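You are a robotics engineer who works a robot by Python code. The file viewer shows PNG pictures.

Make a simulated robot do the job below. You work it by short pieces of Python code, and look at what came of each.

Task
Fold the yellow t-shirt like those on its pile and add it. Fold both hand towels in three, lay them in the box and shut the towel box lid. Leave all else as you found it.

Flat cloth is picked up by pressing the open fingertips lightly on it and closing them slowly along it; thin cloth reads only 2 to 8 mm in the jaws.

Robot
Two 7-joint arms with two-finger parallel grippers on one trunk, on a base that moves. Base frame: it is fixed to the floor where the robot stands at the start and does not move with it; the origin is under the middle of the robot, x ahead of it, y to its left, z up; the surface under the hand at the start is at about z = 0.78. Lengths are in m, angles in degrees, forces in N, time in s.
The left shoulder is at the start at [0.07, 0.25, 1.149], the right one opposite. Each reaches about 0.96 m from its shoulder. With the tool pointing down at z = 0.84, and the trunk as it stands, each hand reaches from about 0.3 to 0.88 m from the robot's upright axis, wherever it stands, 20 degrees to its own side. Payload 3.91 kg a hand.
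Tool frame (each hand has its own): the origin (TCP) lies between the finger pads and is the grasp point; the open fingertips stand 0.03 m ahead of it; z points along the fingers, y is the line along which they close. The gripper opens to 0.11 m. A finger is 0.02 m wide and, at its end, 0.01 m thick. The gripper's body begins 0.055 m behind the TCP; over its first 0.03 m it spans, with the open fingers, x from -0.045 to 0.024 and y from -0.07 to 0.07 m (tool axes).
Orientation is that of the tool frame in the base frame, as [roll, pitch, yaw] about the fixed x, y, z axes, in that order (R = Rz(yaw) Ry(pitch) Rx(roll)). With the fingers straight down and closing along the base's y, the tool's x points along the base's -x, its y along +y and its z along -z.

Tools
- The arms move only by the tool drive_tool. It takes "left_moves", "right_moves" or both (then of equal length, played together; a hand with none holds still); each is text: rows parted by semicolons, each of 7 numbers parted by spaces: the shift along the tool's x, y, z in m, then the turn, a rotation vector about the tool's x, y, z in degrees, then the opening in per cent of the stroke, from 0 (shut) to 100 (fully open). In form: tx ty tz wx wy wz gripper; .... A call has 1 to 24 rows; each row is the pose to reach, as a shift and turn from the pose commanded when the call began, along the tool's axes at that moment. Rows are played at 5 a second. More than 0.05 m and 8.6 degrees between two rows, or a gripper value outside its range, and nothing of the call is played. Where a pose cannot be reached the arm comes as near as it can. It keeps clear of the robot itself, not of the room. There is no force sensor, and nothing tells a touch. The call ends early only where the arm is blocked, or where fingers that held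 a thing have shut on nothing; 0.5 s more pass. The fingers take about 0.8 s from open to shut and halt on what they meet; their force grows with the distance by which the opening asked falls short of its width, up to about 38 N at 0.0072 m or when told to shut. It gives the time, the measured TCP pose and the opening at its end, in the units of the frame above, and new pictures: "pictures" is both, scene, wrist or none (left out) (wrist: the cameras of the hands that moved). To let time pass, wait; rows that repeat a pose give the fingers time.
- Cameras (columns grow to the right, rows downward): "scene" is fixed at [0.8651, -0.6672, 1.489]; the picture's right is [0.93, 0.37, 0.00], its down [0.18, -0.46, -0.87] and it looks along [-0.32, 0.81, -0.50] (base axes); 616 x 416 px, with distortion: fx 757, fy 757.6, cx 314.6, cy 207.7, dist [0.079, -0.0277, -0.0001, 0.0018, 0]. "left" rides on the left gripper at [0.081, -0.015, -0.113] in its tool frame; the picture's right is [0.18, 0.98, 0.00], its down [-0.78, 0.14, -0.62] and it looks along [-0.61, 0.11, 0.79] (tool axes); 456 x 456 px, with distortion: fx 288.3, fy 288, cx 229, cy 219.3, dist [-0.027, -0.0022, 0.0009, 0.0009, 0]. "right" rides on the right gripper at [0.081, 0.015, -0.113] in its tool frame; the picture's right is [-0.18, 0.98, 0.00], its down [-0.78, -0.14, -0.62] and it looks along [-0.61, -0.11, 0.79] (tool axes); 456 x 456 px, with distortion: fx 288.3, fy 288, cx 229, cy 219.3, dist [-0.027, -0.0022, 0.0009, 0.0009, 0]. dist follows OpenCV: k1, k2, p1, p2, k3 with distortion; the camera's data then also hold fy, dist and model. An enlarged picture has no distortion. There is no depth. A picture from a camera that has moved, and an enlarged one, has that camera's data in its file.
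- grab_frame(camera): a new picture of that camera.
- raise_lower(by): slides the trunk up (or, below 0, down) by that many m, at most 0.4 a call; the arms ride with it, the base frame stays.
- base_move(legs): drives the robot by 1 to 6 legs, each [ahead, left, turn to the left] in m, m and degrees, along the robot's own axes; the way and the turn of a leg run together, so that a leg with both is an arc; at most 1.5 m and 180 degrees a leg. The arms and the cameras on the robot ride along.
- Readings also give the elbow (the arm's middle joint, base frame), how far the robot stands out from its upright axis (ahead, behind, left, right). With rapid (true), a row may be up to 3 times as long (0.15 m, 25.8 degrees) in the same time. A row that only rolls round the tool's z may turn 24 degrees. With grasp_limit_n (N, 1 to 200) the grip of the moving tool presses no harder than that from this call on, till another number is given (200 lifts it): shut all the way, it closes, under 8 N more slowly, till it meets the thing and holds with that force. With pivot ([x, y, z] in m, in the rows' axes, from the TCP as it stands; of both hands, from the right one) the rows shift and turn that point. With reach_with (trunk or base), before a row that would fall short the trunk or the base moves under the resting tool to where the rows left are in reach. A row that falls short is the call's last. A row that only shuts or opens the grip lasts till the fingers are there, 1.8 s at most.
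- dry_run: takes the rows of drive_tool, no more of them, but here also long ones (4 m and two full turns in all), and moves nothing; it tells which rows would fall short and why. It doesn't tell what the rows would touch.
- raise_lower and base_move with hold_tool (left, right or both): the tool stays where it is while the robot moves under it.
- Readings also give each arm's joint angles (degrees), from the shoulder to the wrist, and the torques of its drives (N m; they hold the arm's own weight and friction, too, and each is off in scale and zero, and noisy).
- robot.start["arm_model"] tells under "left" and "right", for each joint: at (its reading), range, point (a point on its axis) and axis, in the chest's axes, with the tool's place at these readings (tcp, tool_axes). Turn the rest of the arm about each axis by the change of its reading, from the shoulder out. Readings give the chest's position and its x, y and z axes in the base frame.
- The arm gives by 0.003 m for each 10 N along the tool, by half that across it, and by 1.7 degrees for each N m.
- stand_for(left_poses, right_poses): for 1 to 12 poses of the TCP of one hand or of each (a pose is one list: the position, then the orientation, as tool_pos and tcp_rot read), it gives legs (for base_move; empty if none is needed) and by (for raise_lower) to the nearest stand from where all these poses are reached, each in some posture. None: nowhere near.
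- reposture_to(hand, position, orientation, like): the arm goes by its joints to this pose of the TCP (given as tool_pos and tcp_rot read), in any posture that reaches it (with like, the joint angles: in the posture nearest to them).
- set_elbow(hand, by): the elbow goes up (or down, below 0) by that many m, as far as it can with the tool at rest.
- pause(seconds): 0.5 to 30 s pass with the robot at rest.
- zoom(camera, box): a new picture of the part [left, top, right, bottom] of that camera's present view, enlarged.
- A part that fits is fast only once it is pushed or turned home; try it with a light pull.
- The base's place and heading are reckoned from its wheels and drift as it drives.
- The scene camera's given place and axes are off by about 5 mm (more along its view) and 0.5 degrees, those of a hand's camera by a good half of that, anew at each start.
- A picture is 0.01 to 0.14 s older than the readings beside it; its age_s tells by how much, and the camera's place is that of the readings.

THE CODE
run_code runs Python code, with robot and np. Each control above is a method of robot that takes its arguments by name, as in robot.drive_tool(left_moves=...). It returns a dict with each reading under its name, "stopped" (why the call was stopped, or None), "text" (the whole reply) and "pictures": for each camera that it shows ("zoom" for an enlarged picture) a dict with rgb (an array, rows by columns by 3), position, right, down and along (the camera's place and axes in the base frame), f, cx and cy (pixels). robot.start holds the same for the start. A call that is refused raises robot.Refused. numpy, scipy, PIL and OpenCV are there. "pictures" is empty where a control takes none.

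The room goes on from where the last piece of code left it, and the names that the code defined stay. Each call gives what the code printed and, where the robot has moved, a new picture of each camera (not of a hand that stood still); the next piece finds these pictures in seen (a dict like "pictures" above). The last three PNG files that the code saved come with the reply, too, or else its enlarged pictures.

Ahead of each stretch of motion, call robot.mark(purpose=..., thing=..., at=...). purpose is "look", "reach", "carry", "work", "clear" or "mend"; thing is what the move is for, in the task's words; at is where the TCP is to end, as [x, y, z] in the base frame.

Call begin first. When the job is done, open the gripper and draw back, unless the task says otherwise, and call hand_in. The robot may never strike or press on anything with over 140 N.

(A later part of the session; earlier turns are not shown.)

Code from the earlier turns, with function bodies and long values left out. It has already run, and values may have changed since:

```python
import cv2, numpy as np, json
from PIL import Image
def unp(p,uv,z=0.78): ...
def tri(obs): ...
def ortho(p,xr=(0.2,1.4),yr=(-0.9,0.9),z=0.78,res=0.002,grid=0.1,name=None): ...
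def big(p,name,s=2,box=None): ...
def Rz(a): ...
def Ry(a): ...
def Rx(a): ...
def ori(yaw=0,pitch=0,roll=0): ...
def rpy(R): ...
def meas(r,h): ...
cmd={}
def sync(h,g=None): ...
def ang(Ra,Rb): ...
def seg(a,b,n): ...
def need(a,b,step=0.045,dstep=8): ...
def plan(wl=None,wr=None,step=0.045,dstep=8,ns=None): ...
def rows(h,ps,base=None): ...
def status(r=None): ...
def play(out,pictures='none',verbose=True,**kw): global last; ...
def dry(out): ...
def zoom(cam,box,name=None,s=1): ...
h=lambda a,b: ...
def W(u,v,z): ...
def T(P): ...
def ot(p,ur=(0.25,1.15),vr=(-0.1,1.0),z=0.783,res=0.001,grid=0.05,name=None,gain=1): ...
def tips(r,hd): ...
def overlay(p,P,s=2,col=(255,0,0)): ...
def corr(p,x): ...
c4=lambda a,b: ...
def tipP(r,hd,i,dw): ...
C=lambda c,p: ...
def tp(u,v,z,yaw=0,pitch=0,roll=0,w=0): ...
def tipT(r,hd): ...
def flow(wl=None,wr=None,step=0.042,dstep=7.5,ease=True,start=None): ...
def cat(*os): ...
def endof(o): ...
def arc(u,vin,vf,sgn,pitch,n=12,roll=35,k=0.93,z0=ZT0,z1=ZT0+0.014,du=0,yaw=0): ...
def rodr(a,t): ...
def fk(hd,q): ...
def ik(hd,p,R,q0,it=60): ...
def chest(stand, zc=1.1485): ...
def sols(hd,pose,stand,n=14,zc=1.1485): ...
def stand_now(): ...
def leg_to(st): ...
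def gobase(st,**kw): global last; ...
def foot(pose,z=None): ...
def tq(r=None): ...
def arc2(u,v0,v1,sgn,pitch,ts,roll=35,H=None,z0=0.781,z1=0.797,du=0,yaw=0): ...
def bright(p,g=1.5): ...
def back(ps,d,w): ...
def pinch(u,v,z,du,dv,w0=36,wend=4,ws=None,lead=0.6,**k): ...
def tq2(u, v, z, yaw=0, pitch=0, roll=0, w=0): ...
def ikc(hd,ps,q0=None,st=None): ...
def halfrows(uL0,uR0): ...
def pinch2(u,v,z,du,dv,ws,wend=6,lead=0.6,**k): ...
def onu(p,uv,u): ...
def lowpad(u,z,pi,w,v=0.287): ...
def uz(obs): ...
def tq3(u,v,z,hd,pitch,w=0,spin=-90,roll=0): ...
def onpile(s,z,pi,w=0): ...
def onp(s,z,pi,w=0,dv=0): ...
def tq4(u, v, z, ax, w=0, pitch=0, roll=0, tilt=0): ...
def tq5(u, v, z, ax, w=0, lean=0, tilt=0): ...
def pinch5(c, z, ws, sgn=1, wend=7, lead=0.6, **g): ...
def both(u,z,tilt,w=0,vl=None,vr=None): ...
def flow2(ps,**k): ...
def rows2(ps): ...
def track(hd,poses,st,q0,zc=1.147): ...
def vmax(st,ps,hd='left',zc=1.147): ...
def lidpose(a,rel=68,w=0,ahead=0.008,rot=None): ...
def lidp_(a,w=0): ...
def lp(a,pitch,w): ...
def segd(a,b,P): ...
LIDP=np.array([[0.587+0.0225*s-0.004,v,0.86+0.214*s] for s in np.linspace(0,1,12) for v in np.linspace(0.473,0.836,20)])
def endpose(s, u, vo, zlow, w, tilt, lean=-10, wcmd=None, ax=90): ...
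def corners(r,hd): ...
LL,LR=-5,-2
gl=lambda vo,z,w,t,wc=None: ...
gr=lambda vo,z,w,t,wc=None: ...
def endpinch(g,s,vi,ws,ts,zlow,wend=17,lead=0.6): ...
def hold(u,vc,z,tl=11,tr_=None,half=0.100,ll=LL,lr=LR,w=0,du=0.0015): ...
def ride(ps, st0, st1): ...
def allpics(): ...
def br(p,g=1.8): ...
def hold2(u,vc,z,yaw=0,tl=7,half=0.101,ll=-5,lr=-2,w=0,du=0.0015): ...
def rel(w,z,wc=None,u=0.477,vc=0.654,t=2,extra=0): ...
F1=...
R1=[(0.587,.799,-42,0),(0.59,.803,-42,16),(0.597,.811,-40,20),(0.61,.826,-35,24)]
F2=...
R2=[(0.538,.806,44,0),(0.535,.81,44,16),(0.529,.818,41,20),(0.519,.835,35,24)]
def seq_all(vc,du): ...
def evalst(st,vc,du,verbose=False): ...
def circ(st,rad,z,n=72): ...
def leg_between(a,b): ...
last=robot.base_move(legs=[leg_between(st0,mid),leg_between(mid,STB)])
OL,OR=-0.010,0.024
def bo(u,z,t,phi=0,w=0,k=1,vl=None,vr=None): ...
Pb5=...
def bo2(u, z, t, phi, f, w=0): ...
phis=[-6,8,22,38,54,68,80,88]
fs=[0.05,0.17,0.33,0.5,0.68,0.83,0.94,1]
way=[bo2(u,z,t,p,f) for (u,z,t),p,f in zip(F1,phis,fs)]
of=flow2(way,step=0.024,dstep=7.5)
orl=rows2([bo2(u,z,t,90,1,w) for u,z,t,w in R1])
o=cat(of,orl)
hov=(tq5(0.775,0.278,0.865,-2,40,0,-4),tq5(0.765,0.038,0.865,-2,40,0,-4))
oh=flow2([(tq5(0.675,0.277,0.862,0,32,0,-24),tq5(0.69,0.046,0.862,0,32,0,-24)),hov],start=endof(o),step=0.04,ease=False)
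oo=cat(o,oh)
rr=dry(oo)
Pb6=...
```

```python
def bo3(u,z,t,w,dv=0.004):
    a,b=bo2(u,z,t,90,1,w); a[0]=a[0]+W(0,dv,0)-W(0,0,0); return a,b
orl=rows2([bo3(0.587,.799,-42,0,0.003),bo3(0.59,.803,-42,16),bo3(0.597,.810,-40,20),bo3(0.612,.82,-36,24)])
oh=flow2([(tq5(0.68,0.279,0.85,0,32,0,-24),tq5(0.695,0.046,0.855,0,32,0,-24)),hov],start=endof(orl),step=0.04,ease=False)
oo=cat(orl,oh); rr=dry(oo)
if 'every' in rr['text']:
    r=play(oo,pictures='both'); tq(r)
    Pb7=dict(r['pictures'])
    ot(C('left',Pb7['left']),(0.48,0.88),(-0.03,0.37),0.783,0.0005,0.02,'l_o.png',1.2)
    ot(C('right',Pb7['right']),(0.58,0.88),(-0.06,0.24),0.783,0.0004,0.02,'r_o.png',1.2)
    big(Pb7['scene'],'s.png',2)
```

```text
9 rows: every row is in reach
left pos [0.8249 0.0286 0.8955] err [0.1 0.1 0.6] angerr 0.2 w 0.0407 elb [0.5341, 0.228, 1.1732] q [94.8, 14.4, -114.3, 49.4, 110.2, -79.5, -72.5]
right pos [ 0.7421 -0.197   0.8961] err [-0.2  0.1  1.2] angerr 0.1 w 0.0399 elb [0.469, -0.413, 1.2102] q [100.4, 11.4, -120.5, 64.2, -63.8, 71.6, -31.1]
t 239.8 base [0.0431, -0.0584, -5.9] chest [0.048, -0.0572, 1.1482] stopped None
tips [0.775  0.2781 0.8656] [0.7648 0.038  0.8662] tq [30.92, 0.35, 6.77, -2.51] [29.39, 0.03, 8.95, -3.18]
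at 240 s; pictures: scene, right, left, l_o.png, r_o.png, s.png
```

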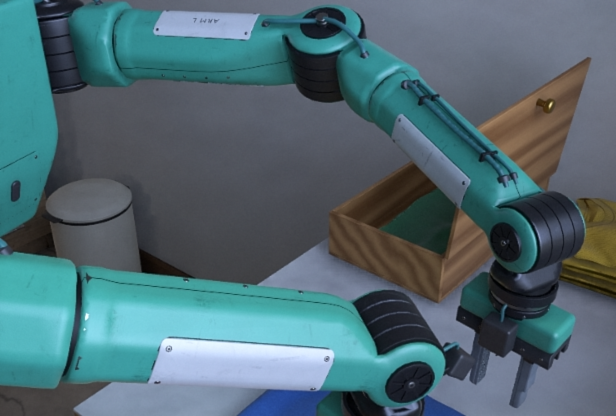

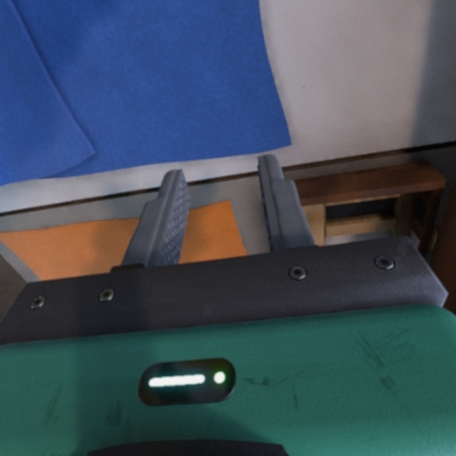

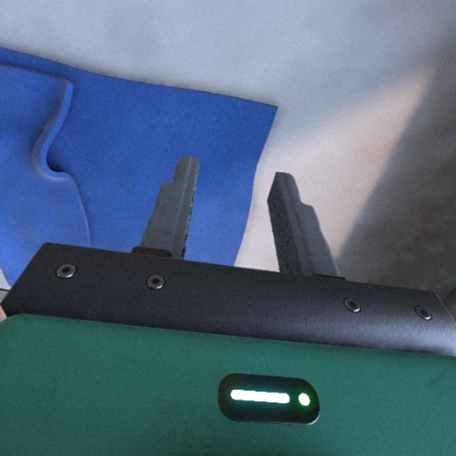

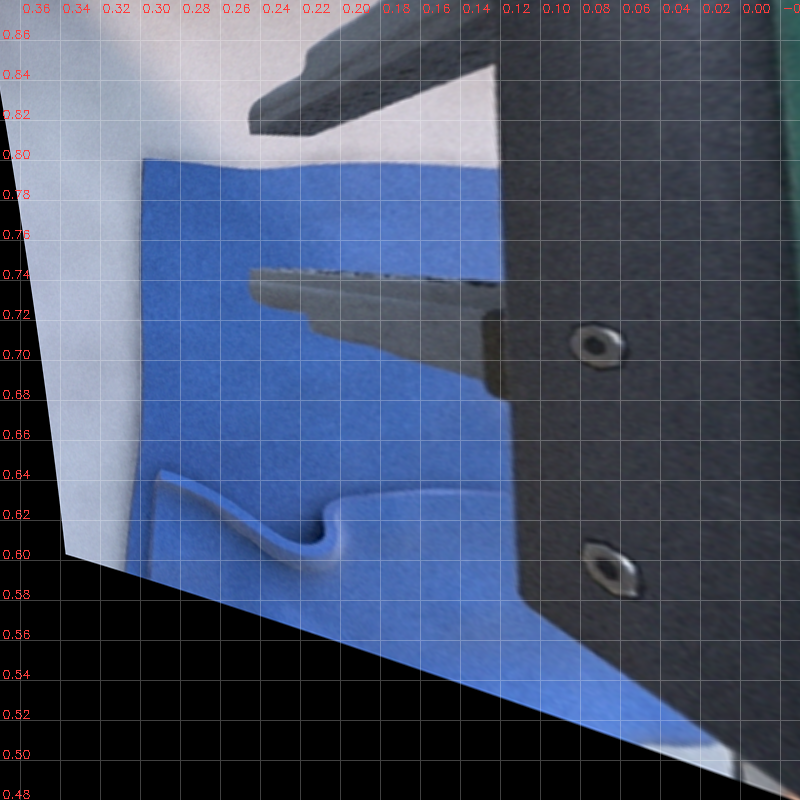

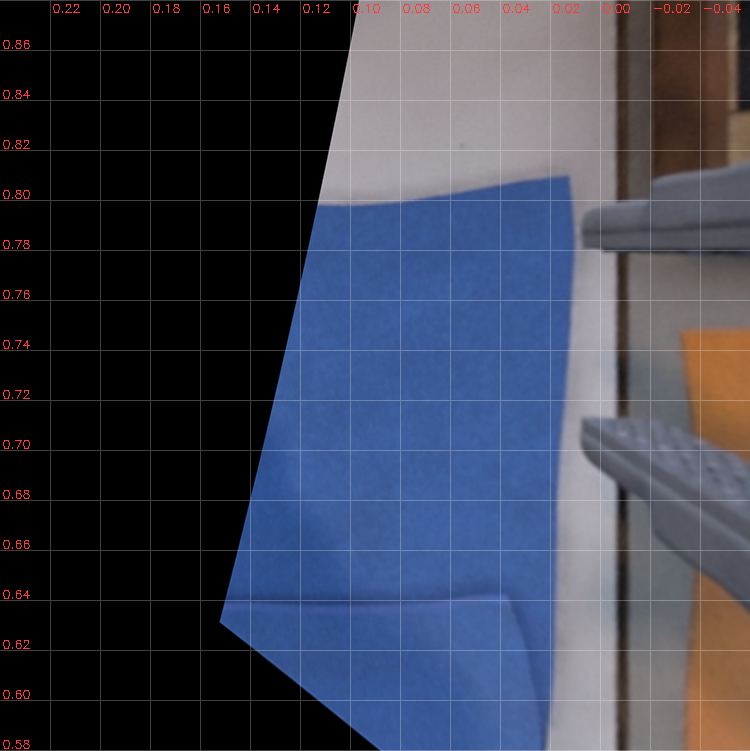

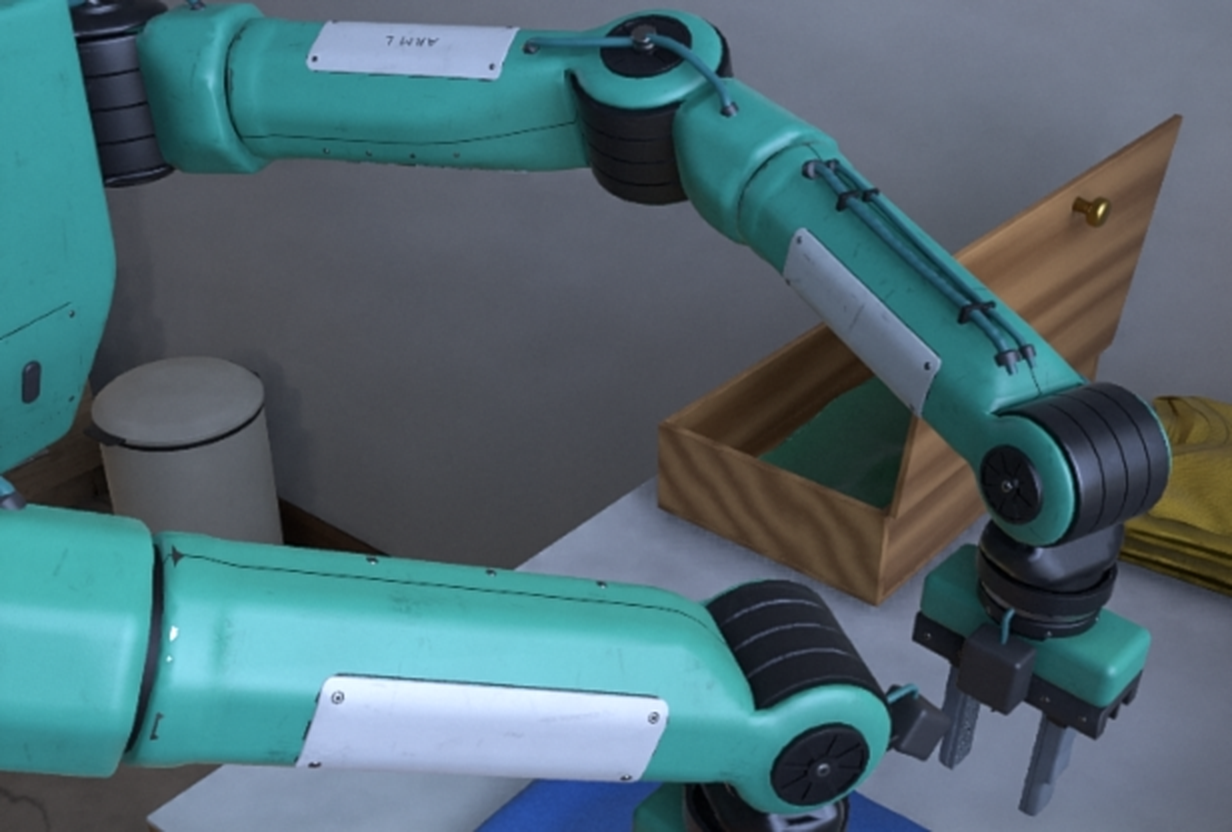

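```python
z=zoom('left',[0,30,220,250]); Image.fromarray(br(z,1.4)).resize((912,912),Image.LANCZOS).save('z.png'); Zr1=z
z=zoom('right',[0,0,220,220]); Image.fromarray(br(z,1.4)).resize((912,912),Image.LANCZOS).save('z2.png')
```

```text
at 240 s; pictures: z.png, z2.png
```

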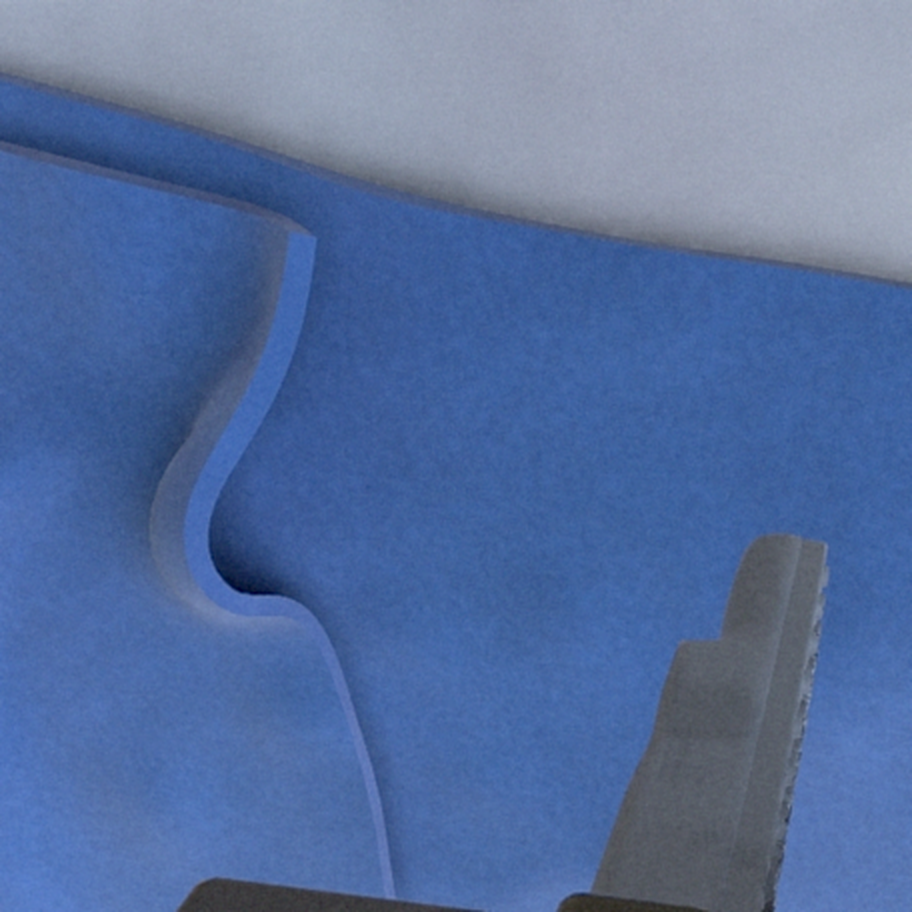

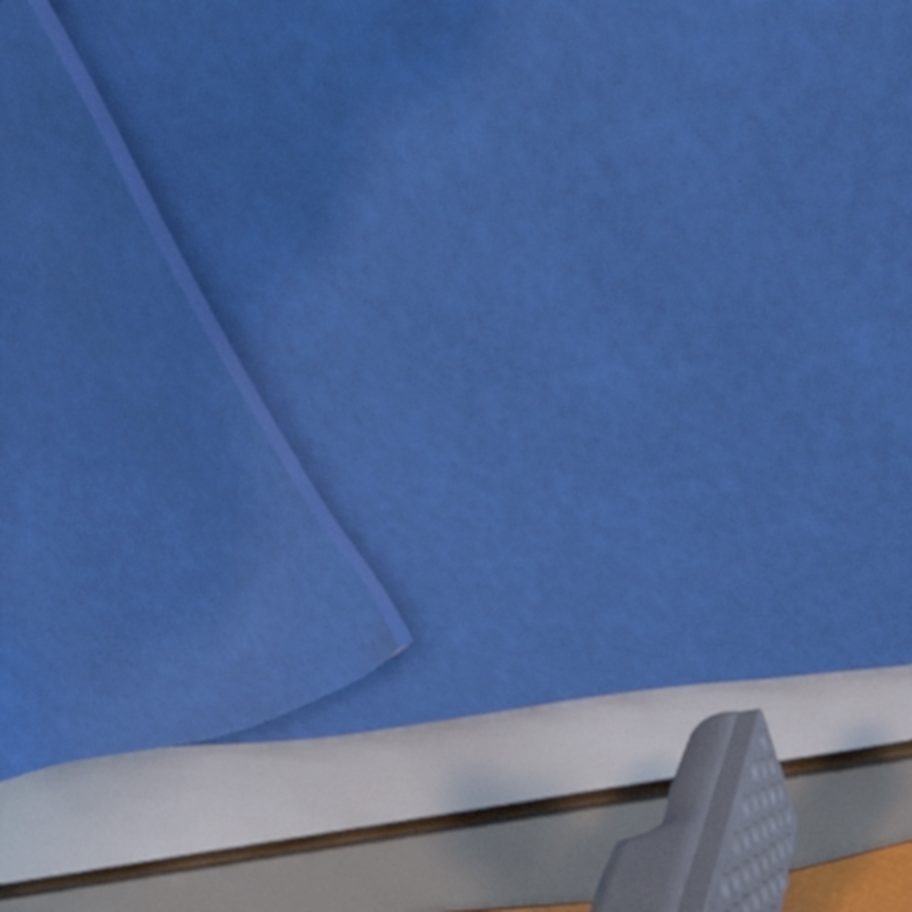

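```python
wl=[tq5(0.66,0.252,0.86,0,14,0,-6),tq5(0.592,0.233,0.835,0,0,0,-8),tq5(0.583,0.232,0.803,0,0,0,-8)]
o1=flow(wl,step=0.042)
o2={'left':[tq5(u,v,z,0,0,0,-8) for u,v,z in ((0.59,0.234,0.7935),(0.603,0.239,0.7905),(0.618,0.245,0.7895),(0.633,0.252,0.789),(0.648,0.259,0.789),(0.664,0.265,0.794))]}
o3=flow([tq5(0.70,0.273,0.825,0,22,0,-6),tq5(0.755,0.279,0.85,0,40,0,-4)],start=endof(o2),step=0.036,ease=False)
oo=cat(o1,o2,o3); rr=dry(oo)
print(min(round(float(segd(t[2],t[3],LIDP)),3) for t in track('left',oo['left'],stand_now(),last['left_joint angles'])))
print(T(cmd['right'][0]))
if 'every' in rr['text']:
    robot.mark(purpose='mend',thing='blue hand towel',at=list(o2['left'][-2][0]))
    r=play(oo,pictures='both'); tq(r)
    Pb8=dict(r['pictures'])
    ot(C('left',Pb8['left']),(0.48,0.88),(-0.03,0.37),0.783,0.0005,0.02,'l_o.png',1.2)
    Image.fromarray(br(Pb8['left'],1.3)).resize((912,912),Image.LANCZOS).save('l.png')
```

```text
16 rows: every row is in reach
0.132
[0.7671 0.0379 0.8949]
left pos [0.8056 0.0356 0.8801] err [-0.5 -0.   0.2] angerr 0.2 w 0.0403 elb [0.5309, 0.2489, 1.1751] q [95.1, 17.5, -115.6, 56.2, 109.5, -76.8, -67.5]
right pos [ 0.7421 -0.197   0.8957] err [-0.2  0.1  0.8] angerr 0.1 w 0.0399 elb [0.4702, -0.413, 1.21] q [100.3, 11.4, -120.5, 64.2, -63.9, 71.5, -31.1]
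t 243.5 base [0.0431, -0.0584, -5.9] chest [0.0482, -0.0576, 1.1493] stopped None
tips [0.7544 0.2789 0.8502] [0.7648 0.038  0.8658] tq [30.05, -0.07, 7.54, -2.82] [30.31, 0.42, 8.59, -2.69]
at 243 s; pictures: scene, left, l_o.png, l.png
```

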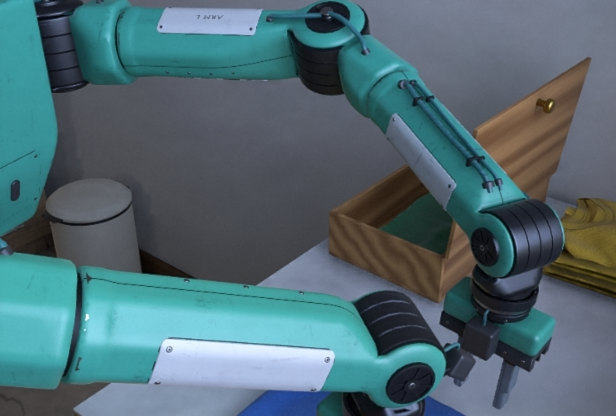

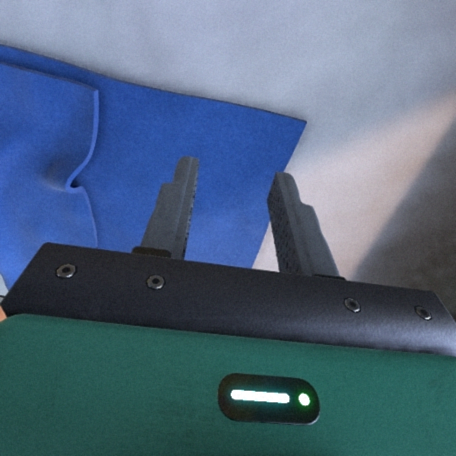

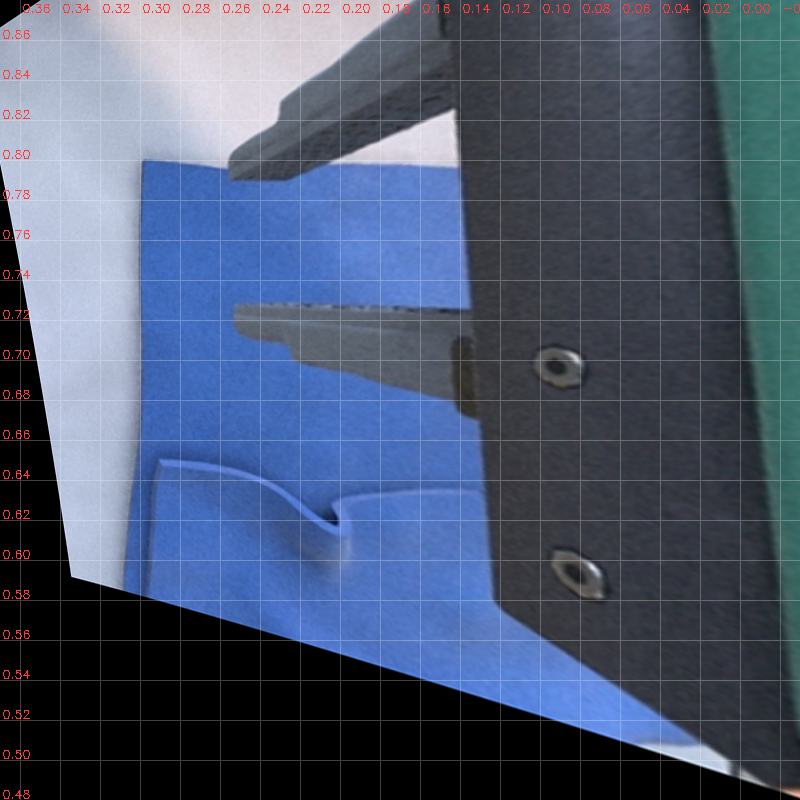

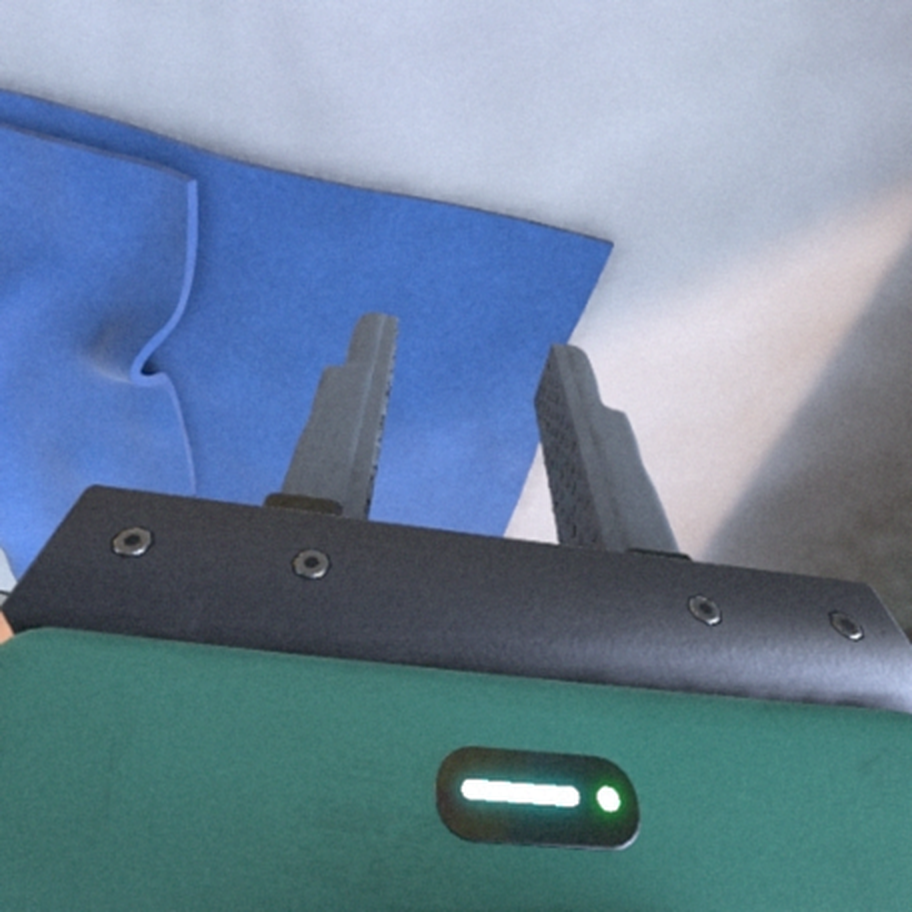

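```python
gF=dict(ax=0,lean=0,tilt=-3); cL=(0.7815,0.279); cR=(0.7895,0.0345)
o1=flow([tq5(0.776,0.279,0.815,w=40,**gF),tq5(*cL,0.792,w=40,**gF)],[tq5(0.784,0.035,0.818,w=40,**gF),tq5(*cR,0.792,w=40,**gF)],step=0.04)
o2={'left':[tq5(*cL,0.782,w=40,**gF)]+pinch5(cL,0.7778,[40,33,27,21,15,8,0],-1,**gF),'right':[tq5(*cR,0.782,w=40,**gF)]+pinch5(cR,0.7778,[40,33,27,21,15,8,0],-1,**gF)}
oo=cat(o1,o2); rr=dry(oo)
if 'every' in rr['text']:
    robot.mark(purpose='reach',thing='blue hand towel',at=list(o2['left'][-1][0]))
    r=play(oo,pictures='both'); tq(r)
    Pb9=dict(r['pictures'])
    Image.fromarray(np.hstack([br(Pb9['left'],1.3),br(Pb9['right'],1.3)])).resize((1824,912),Image.LANCZOS).save('a.png')
```

```text
12 rows: every row is in reach
left pos [0.8155 0.0325 0.8105] err [ 0.4 -0.2  2.7] angerr 0.2 w 0.008 elb [0.5342, 0.228, 1.1308] q [88.9, 14.5, -116.7, 49.7, 108.1, -71.6, -70.0]
right pos [ 0.7487 -0.2026  0.8109] err [0.3 0.  3.1] angerr 0.4 w 0.0076 elb [0.4769, -0.4021, 1.155] q [92.6, 9.7, -121.8, 59.4, -68.1, 66.0, -34.5]
t 251.2 base [0.0431, -0.0584, -5.9] chest [0.0472, -0.0573, 1.1473] stopped None
tips [0.7655 0.279  0.7805] [0.7735 0.0347 0.7809] tq [26.61, 0.44, 5.43, -2.12] [26.28, -0.15, 6.29, -1.12]
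at 251 s; pictures: scene, right, left, a.png
```

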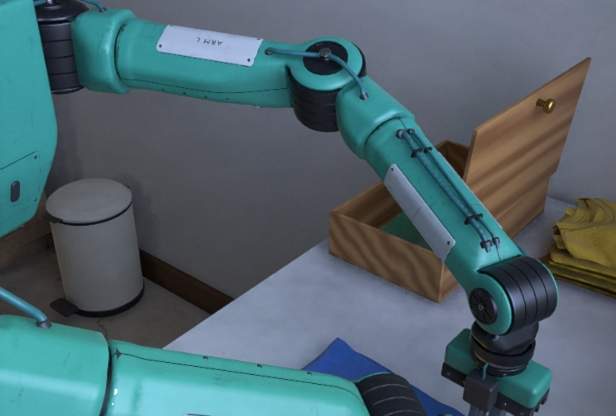

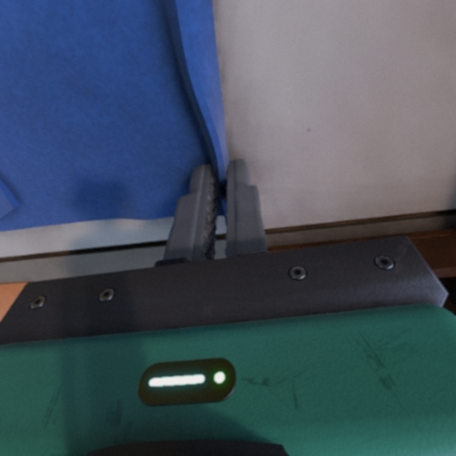

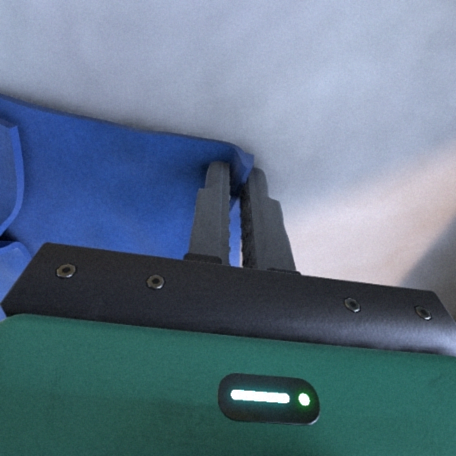

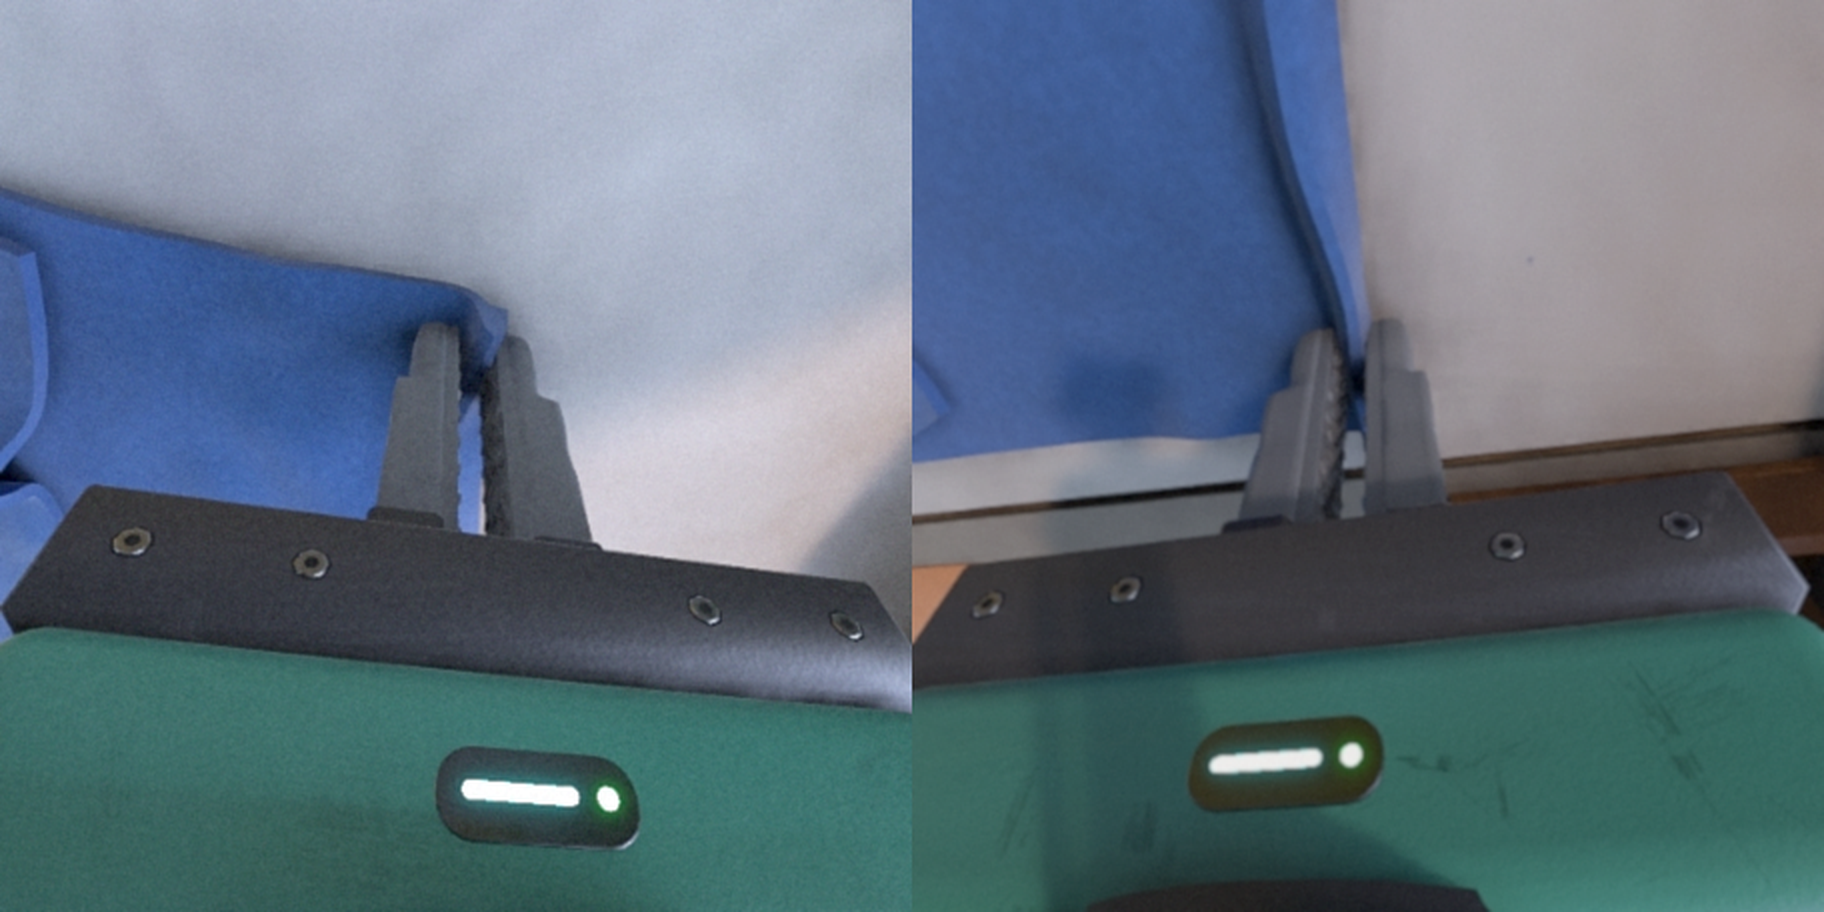

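```python
def bo4(u,z,t,w=0):
    f=np.clip((0.739-u)/(0.739-0.541),0,1)
    return (tq5(u+0.0265+0.0075*f,0.279+0.008*f,z,0,w,0,t),tq5(u+0.0345-0.0105*f,0.0345+0.010*f,z,0,w,0,t))
of=flow2([bo4(*x) for x in F2],step=0.026)
rr=dry(cat(of,rows2([bo4(*x) for x in R2])))
if 'every' in rr['text']:
    robot.mark(purpose='work',thing='blue hand towel',at=list(of['left'][-1][0]))
    r=play(of,pictures='both'); tq(r)
    Pb10=dict(r['pictures'])
    Image.fromarray(np.hstack([br(Pb10['left'],1.3),br(Pb10['right'],1.3)])).resize((1824,912),Image.LANCZOS).save('a.png')
    zoom('scene',[150,230,430,416],'z.png',1.5)
```

```text
16 rows: every row is in reach
left pos [0.6146 0.105  0.8288] err [-0.6  0.1  1.2] angerr 0.1 w 0.0042 elb [0.4209, 0.4669, 1.1389] q [90.9, 52.8, -123.1, 124.7, 19.5, -54.0, 2.2]
right pos [ 0.5324 -0.1229  0.8276] err [0.5 0.1 0. ] angerr 0.2 w 0.0042 elb [0.4811, -0.3588, 1.2018] q [100.0, 3.2, -129.7, 118.3, -134.5, 82.8, 51.5]
t 254.8 base [0.0431, -0.0584, -5.9] chest [0.0463, -0.056, 1.1448] stopped None
tips [0.5744 0.2869 0.8072] [0.5653 0.0448 0.8059] tq [17.93, 0.37, 8.11, 1.74] [22.05, 0.66, 7.06, 0.59]
at 255 s; pictures: scene, right, left, a.png, z.png
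```

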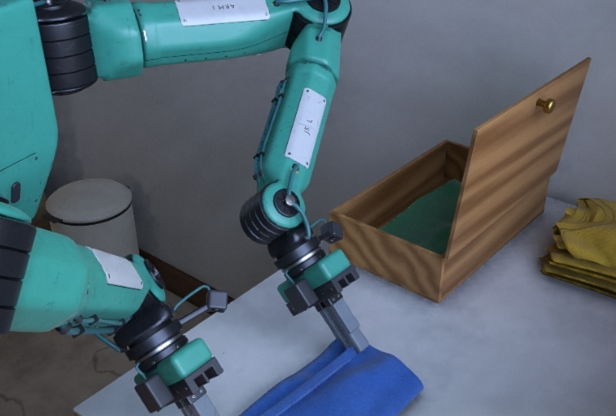

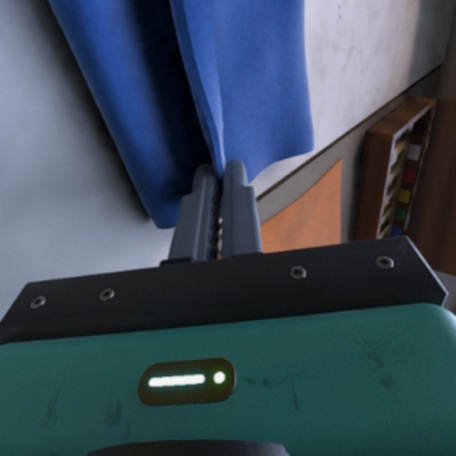

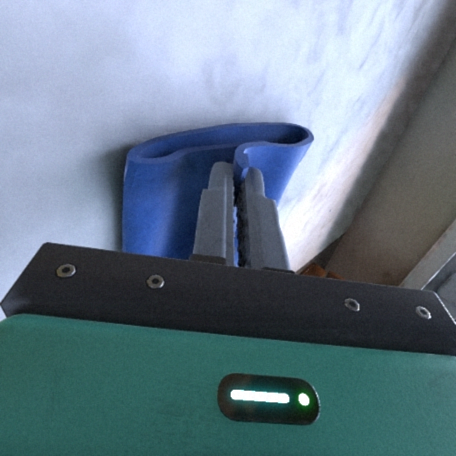

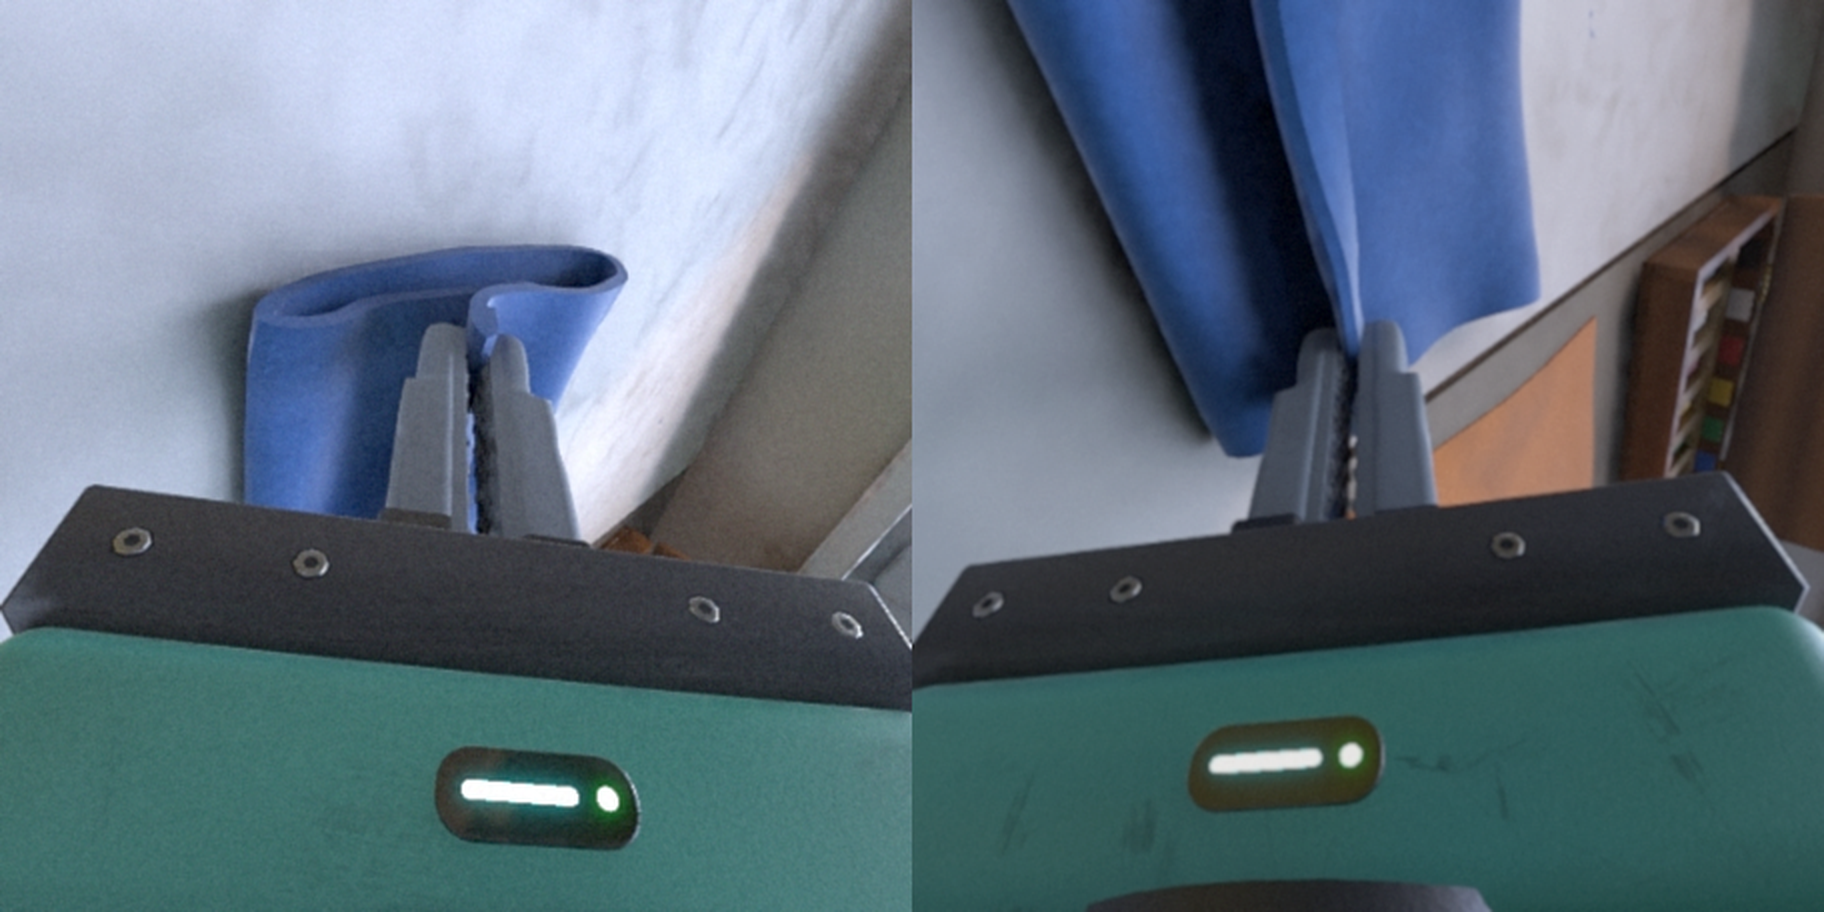

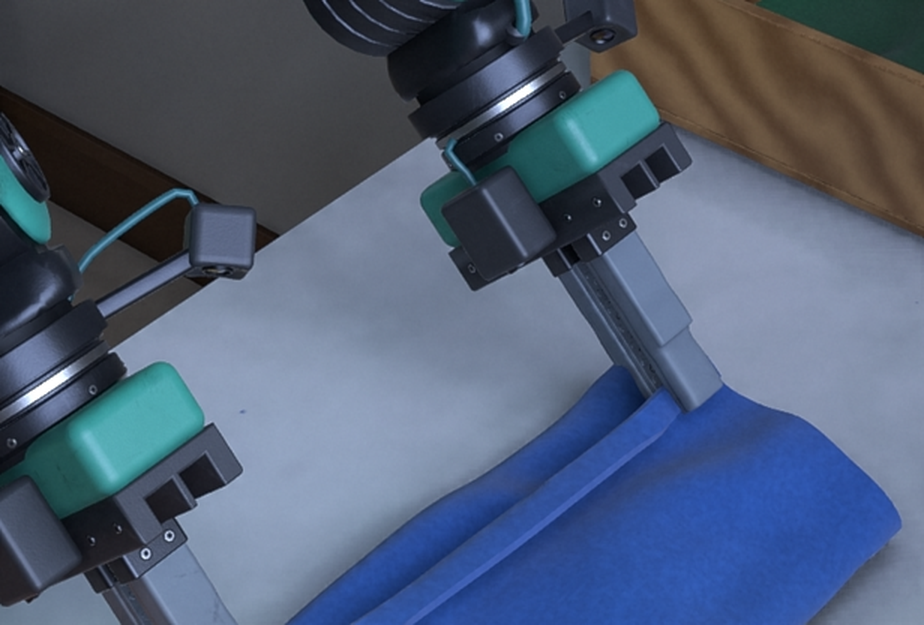

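```python
orl=rows2([bo4(*x) for x in R2])
wl=[tq5(0.54,0.285,0.865,18,34,-3,24),tq5(0.555,0.281,0.895,55,48,-6,9),tq5(0.575,0.277,0.905,90,58,-5,-4)]
wr=[tq5(0.533,0.045,0.865,18,34,-3,24),tq5(0.552,0.046,0.895,55,48,-5,11),tq5(0.575,0.047,0.905,90,58,-2,4)]
oh=flow(wl,wr,start=endof(orl),dstep=8.2,ease=False)
oo=cat(orl,oh); rr=dry(oo)
print(min(round(float(segd(t[2],t[3],LIDP)),3) for t in track('left',oo['left'],stand_now(),last['left_joint angles'])))
if 'every' in rr['text']:
    robot.mark(purpose='clear',thing='blue hand towel',at=list(orl['left'][-1][0]))
    r=play(oo,pictures='both'); tq(r)
    Pb11=dict(r['pictures'])
    ot(C('left',Pb11['left']),(0.46,0.74),(0.10,0.38),0.790,0.0004,0.02,'l_o.png',1.3)
    ot(C('right',Pb11['right']),(0.46,0.74),(-0.04,0.24),0.790,0.0004,0.02,'r_o.png',1.3)
    zoom('scene',[180,250,460,416],'z.png',1.5)
```

```text
16 rows: every row is in reach
0.178
left pos [0.63   0.0919 0.9359] err [-0.1  0.   1.1] angerr 0.1 w 0.0578 elb [0.447, 0.431, 1.204] q [102.3, 46.3, -109.0, 108.3, 93.8, -71.5, 48.3]
right pos [ 0.561  -0.1323  0.935 ] err [ 0.6 -0.6  0.1] angerr 0.4 w 0.0589 elb [0.4351, -0.466, 1.273] q [110.4, 19.7, -117.2, 107.2, -78.6, 61.8, -87.4]
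t 258.6 base [0.0431, -0.0584, -5.9] chest [0.0467, -0.0567, 1.1475] stopped None
tips [0.5748 0.277  0.9061] [0.5756 0.0467 0.9051] tq [20.45, -1.27, 10.06, -0.69] [23.81, 0.33, 9.93, -1.78]
at 259 s; pictures: scene, right, left, l_o.png, r_o.png, z.png
```

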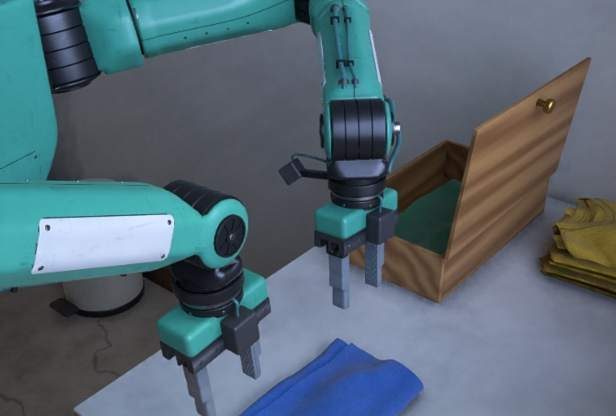

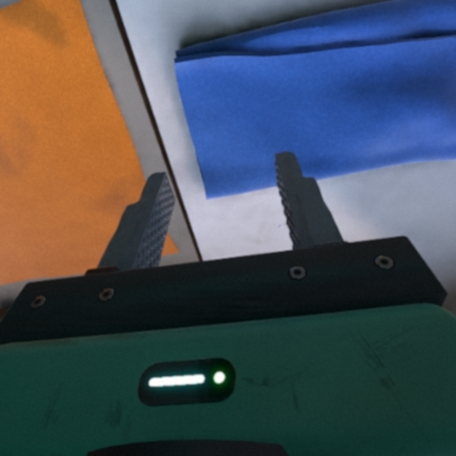

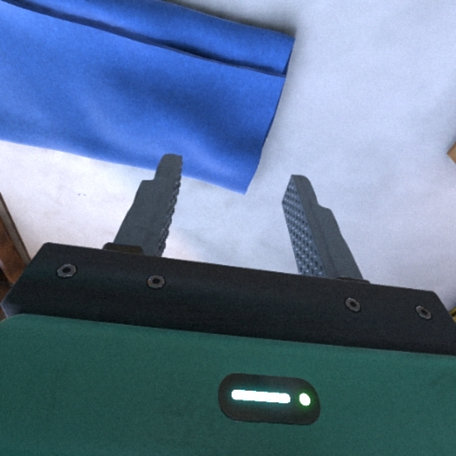

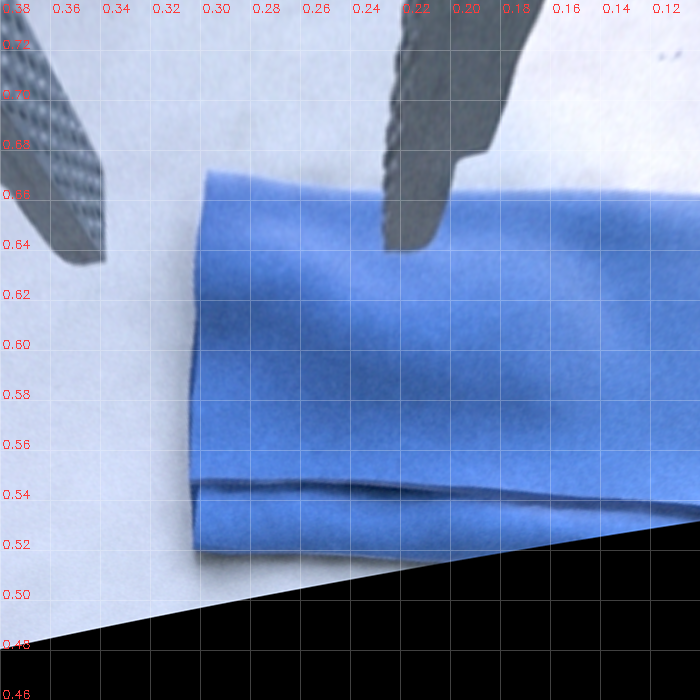

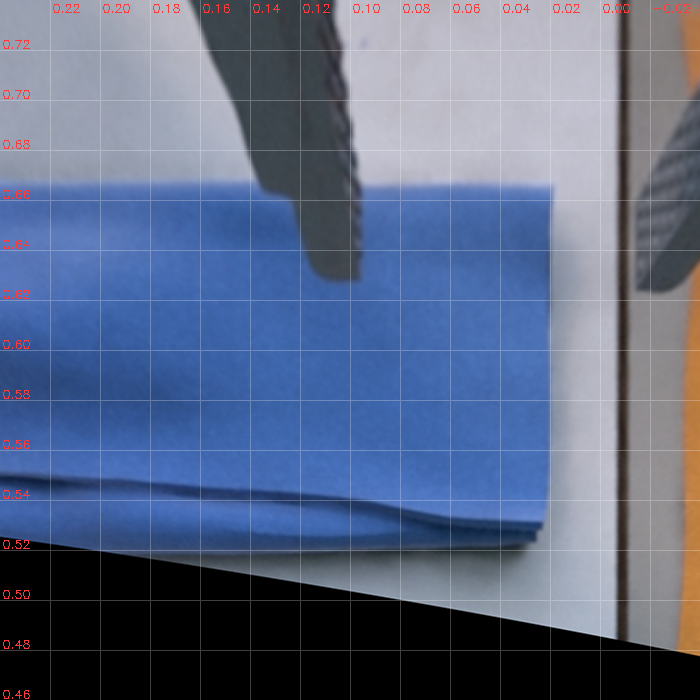

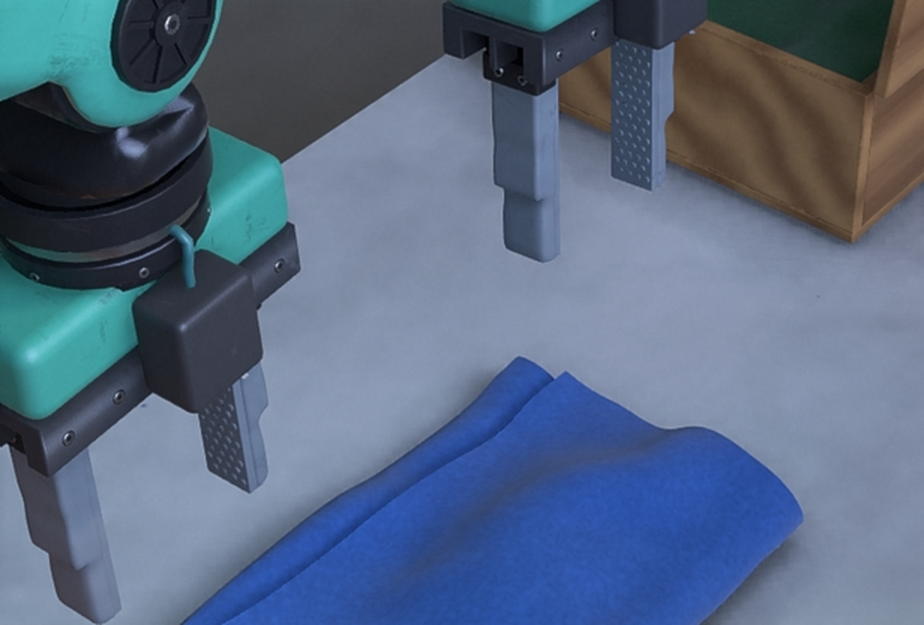

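```python
gl=lambda vo,z,w,t,wc=None: endpose(1,0.594,vo,z,w,t,LL,wc)
gr=lambda vo,z,w,t,wc=None: endpose(-1,0.594,vo,z,w,t,LR,wc)
o=flow([gl(0.307,0.845,58,6),gl(0.3068,0.803,58,7)],[gr(0.017,0.845,58,6),gr(0.017,0.803,58,7)],ease=True)
o=cat(o,{'left':[gl(0.3068,z,58,7) for z in (0.79,0.782,0.778,0.7775)],'right':[gr(0.017,z,58,7) for z in (0.79,0.782,0.778,0.7775)]})
ws=[52,46,40,34,28,22,15,7,0]; ts=[7.3,7.8,8.4,9.2,10,11,12,12,12]
o2={'left':endpinch(gl,1,0.3068-0.0576,ws,ts,0.7772,wend=14),'right':endpinch(gr,-1,0.017+0.0576,ws,ts,0.7772,wend=14)}
oo=cat(o,o2); rr=dry(oo)
print(min(round(float(segd(t[2],t[3],LIDP)),3) for t in track('left',oo['left'],stand_now(),last['left_joint angles'])))
if 'every' in rr['text']:
    robot.mark(purpose='reach',thing='blue hand towel',at=list(o2['left'][-1][0]))
    r=play(oo,pictures='both'); tq(r)
    print(corners(r,'left'),corners(r,'right'))
    Pb12=dict(r['pictures'])
    Image.fromarray(np.hstack([br(Pb12['left'],1.3),br(Pb12['right'],1.3)])).resize((1824,912),Image.LANCZOS).save('a.png')
```

```text
18 rows: every row is in reach
0.143
left pos [0.643  0.0707 0.8144] err [-0.1  0.6  3.6] angerr 0.1 w 0.011 elb [0.465, 0.4141, 1.133] q [88.2, 43.2, -109.9, 99.9, 90.3, -57.5, 42.7]
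right pos [ 0.5839 -0.1227  0.8143] err [ 0.4 -1.   3.9] angerr 0.4 w 0.0103 elb [0.4559, -0.4619, 1.1889] q [97.4, 18.6, -122.1, 101.0, -91.7, 47.2, -86.2]
t 262.7 base [0.0431, -0.0584, -5.9] chest [0.0453, -0.0566, 1.1494] stopped None
tips [0.5936 0.2567 0.7852] [0.5946 0.0671 0.785 ] tq [18.67, -0.09, 7.03, 1.14] [21.36, -0.98, 6.23, -0.12]
{'neg': (np.float64(0.2513), np.float64(0.7854)), 'pos': (np.float64(0.262), np.float64(0.7811)), 'u': np.float64(0.5936)} {'neg': (np.float64(0.062), np.float64(0.7814)), 'pos': (np.float64(0.0721), np.float64(0.7858)), 'u': np.float64(0.5946)}
at 263 s; pictures: scene, right, left, a.png
```

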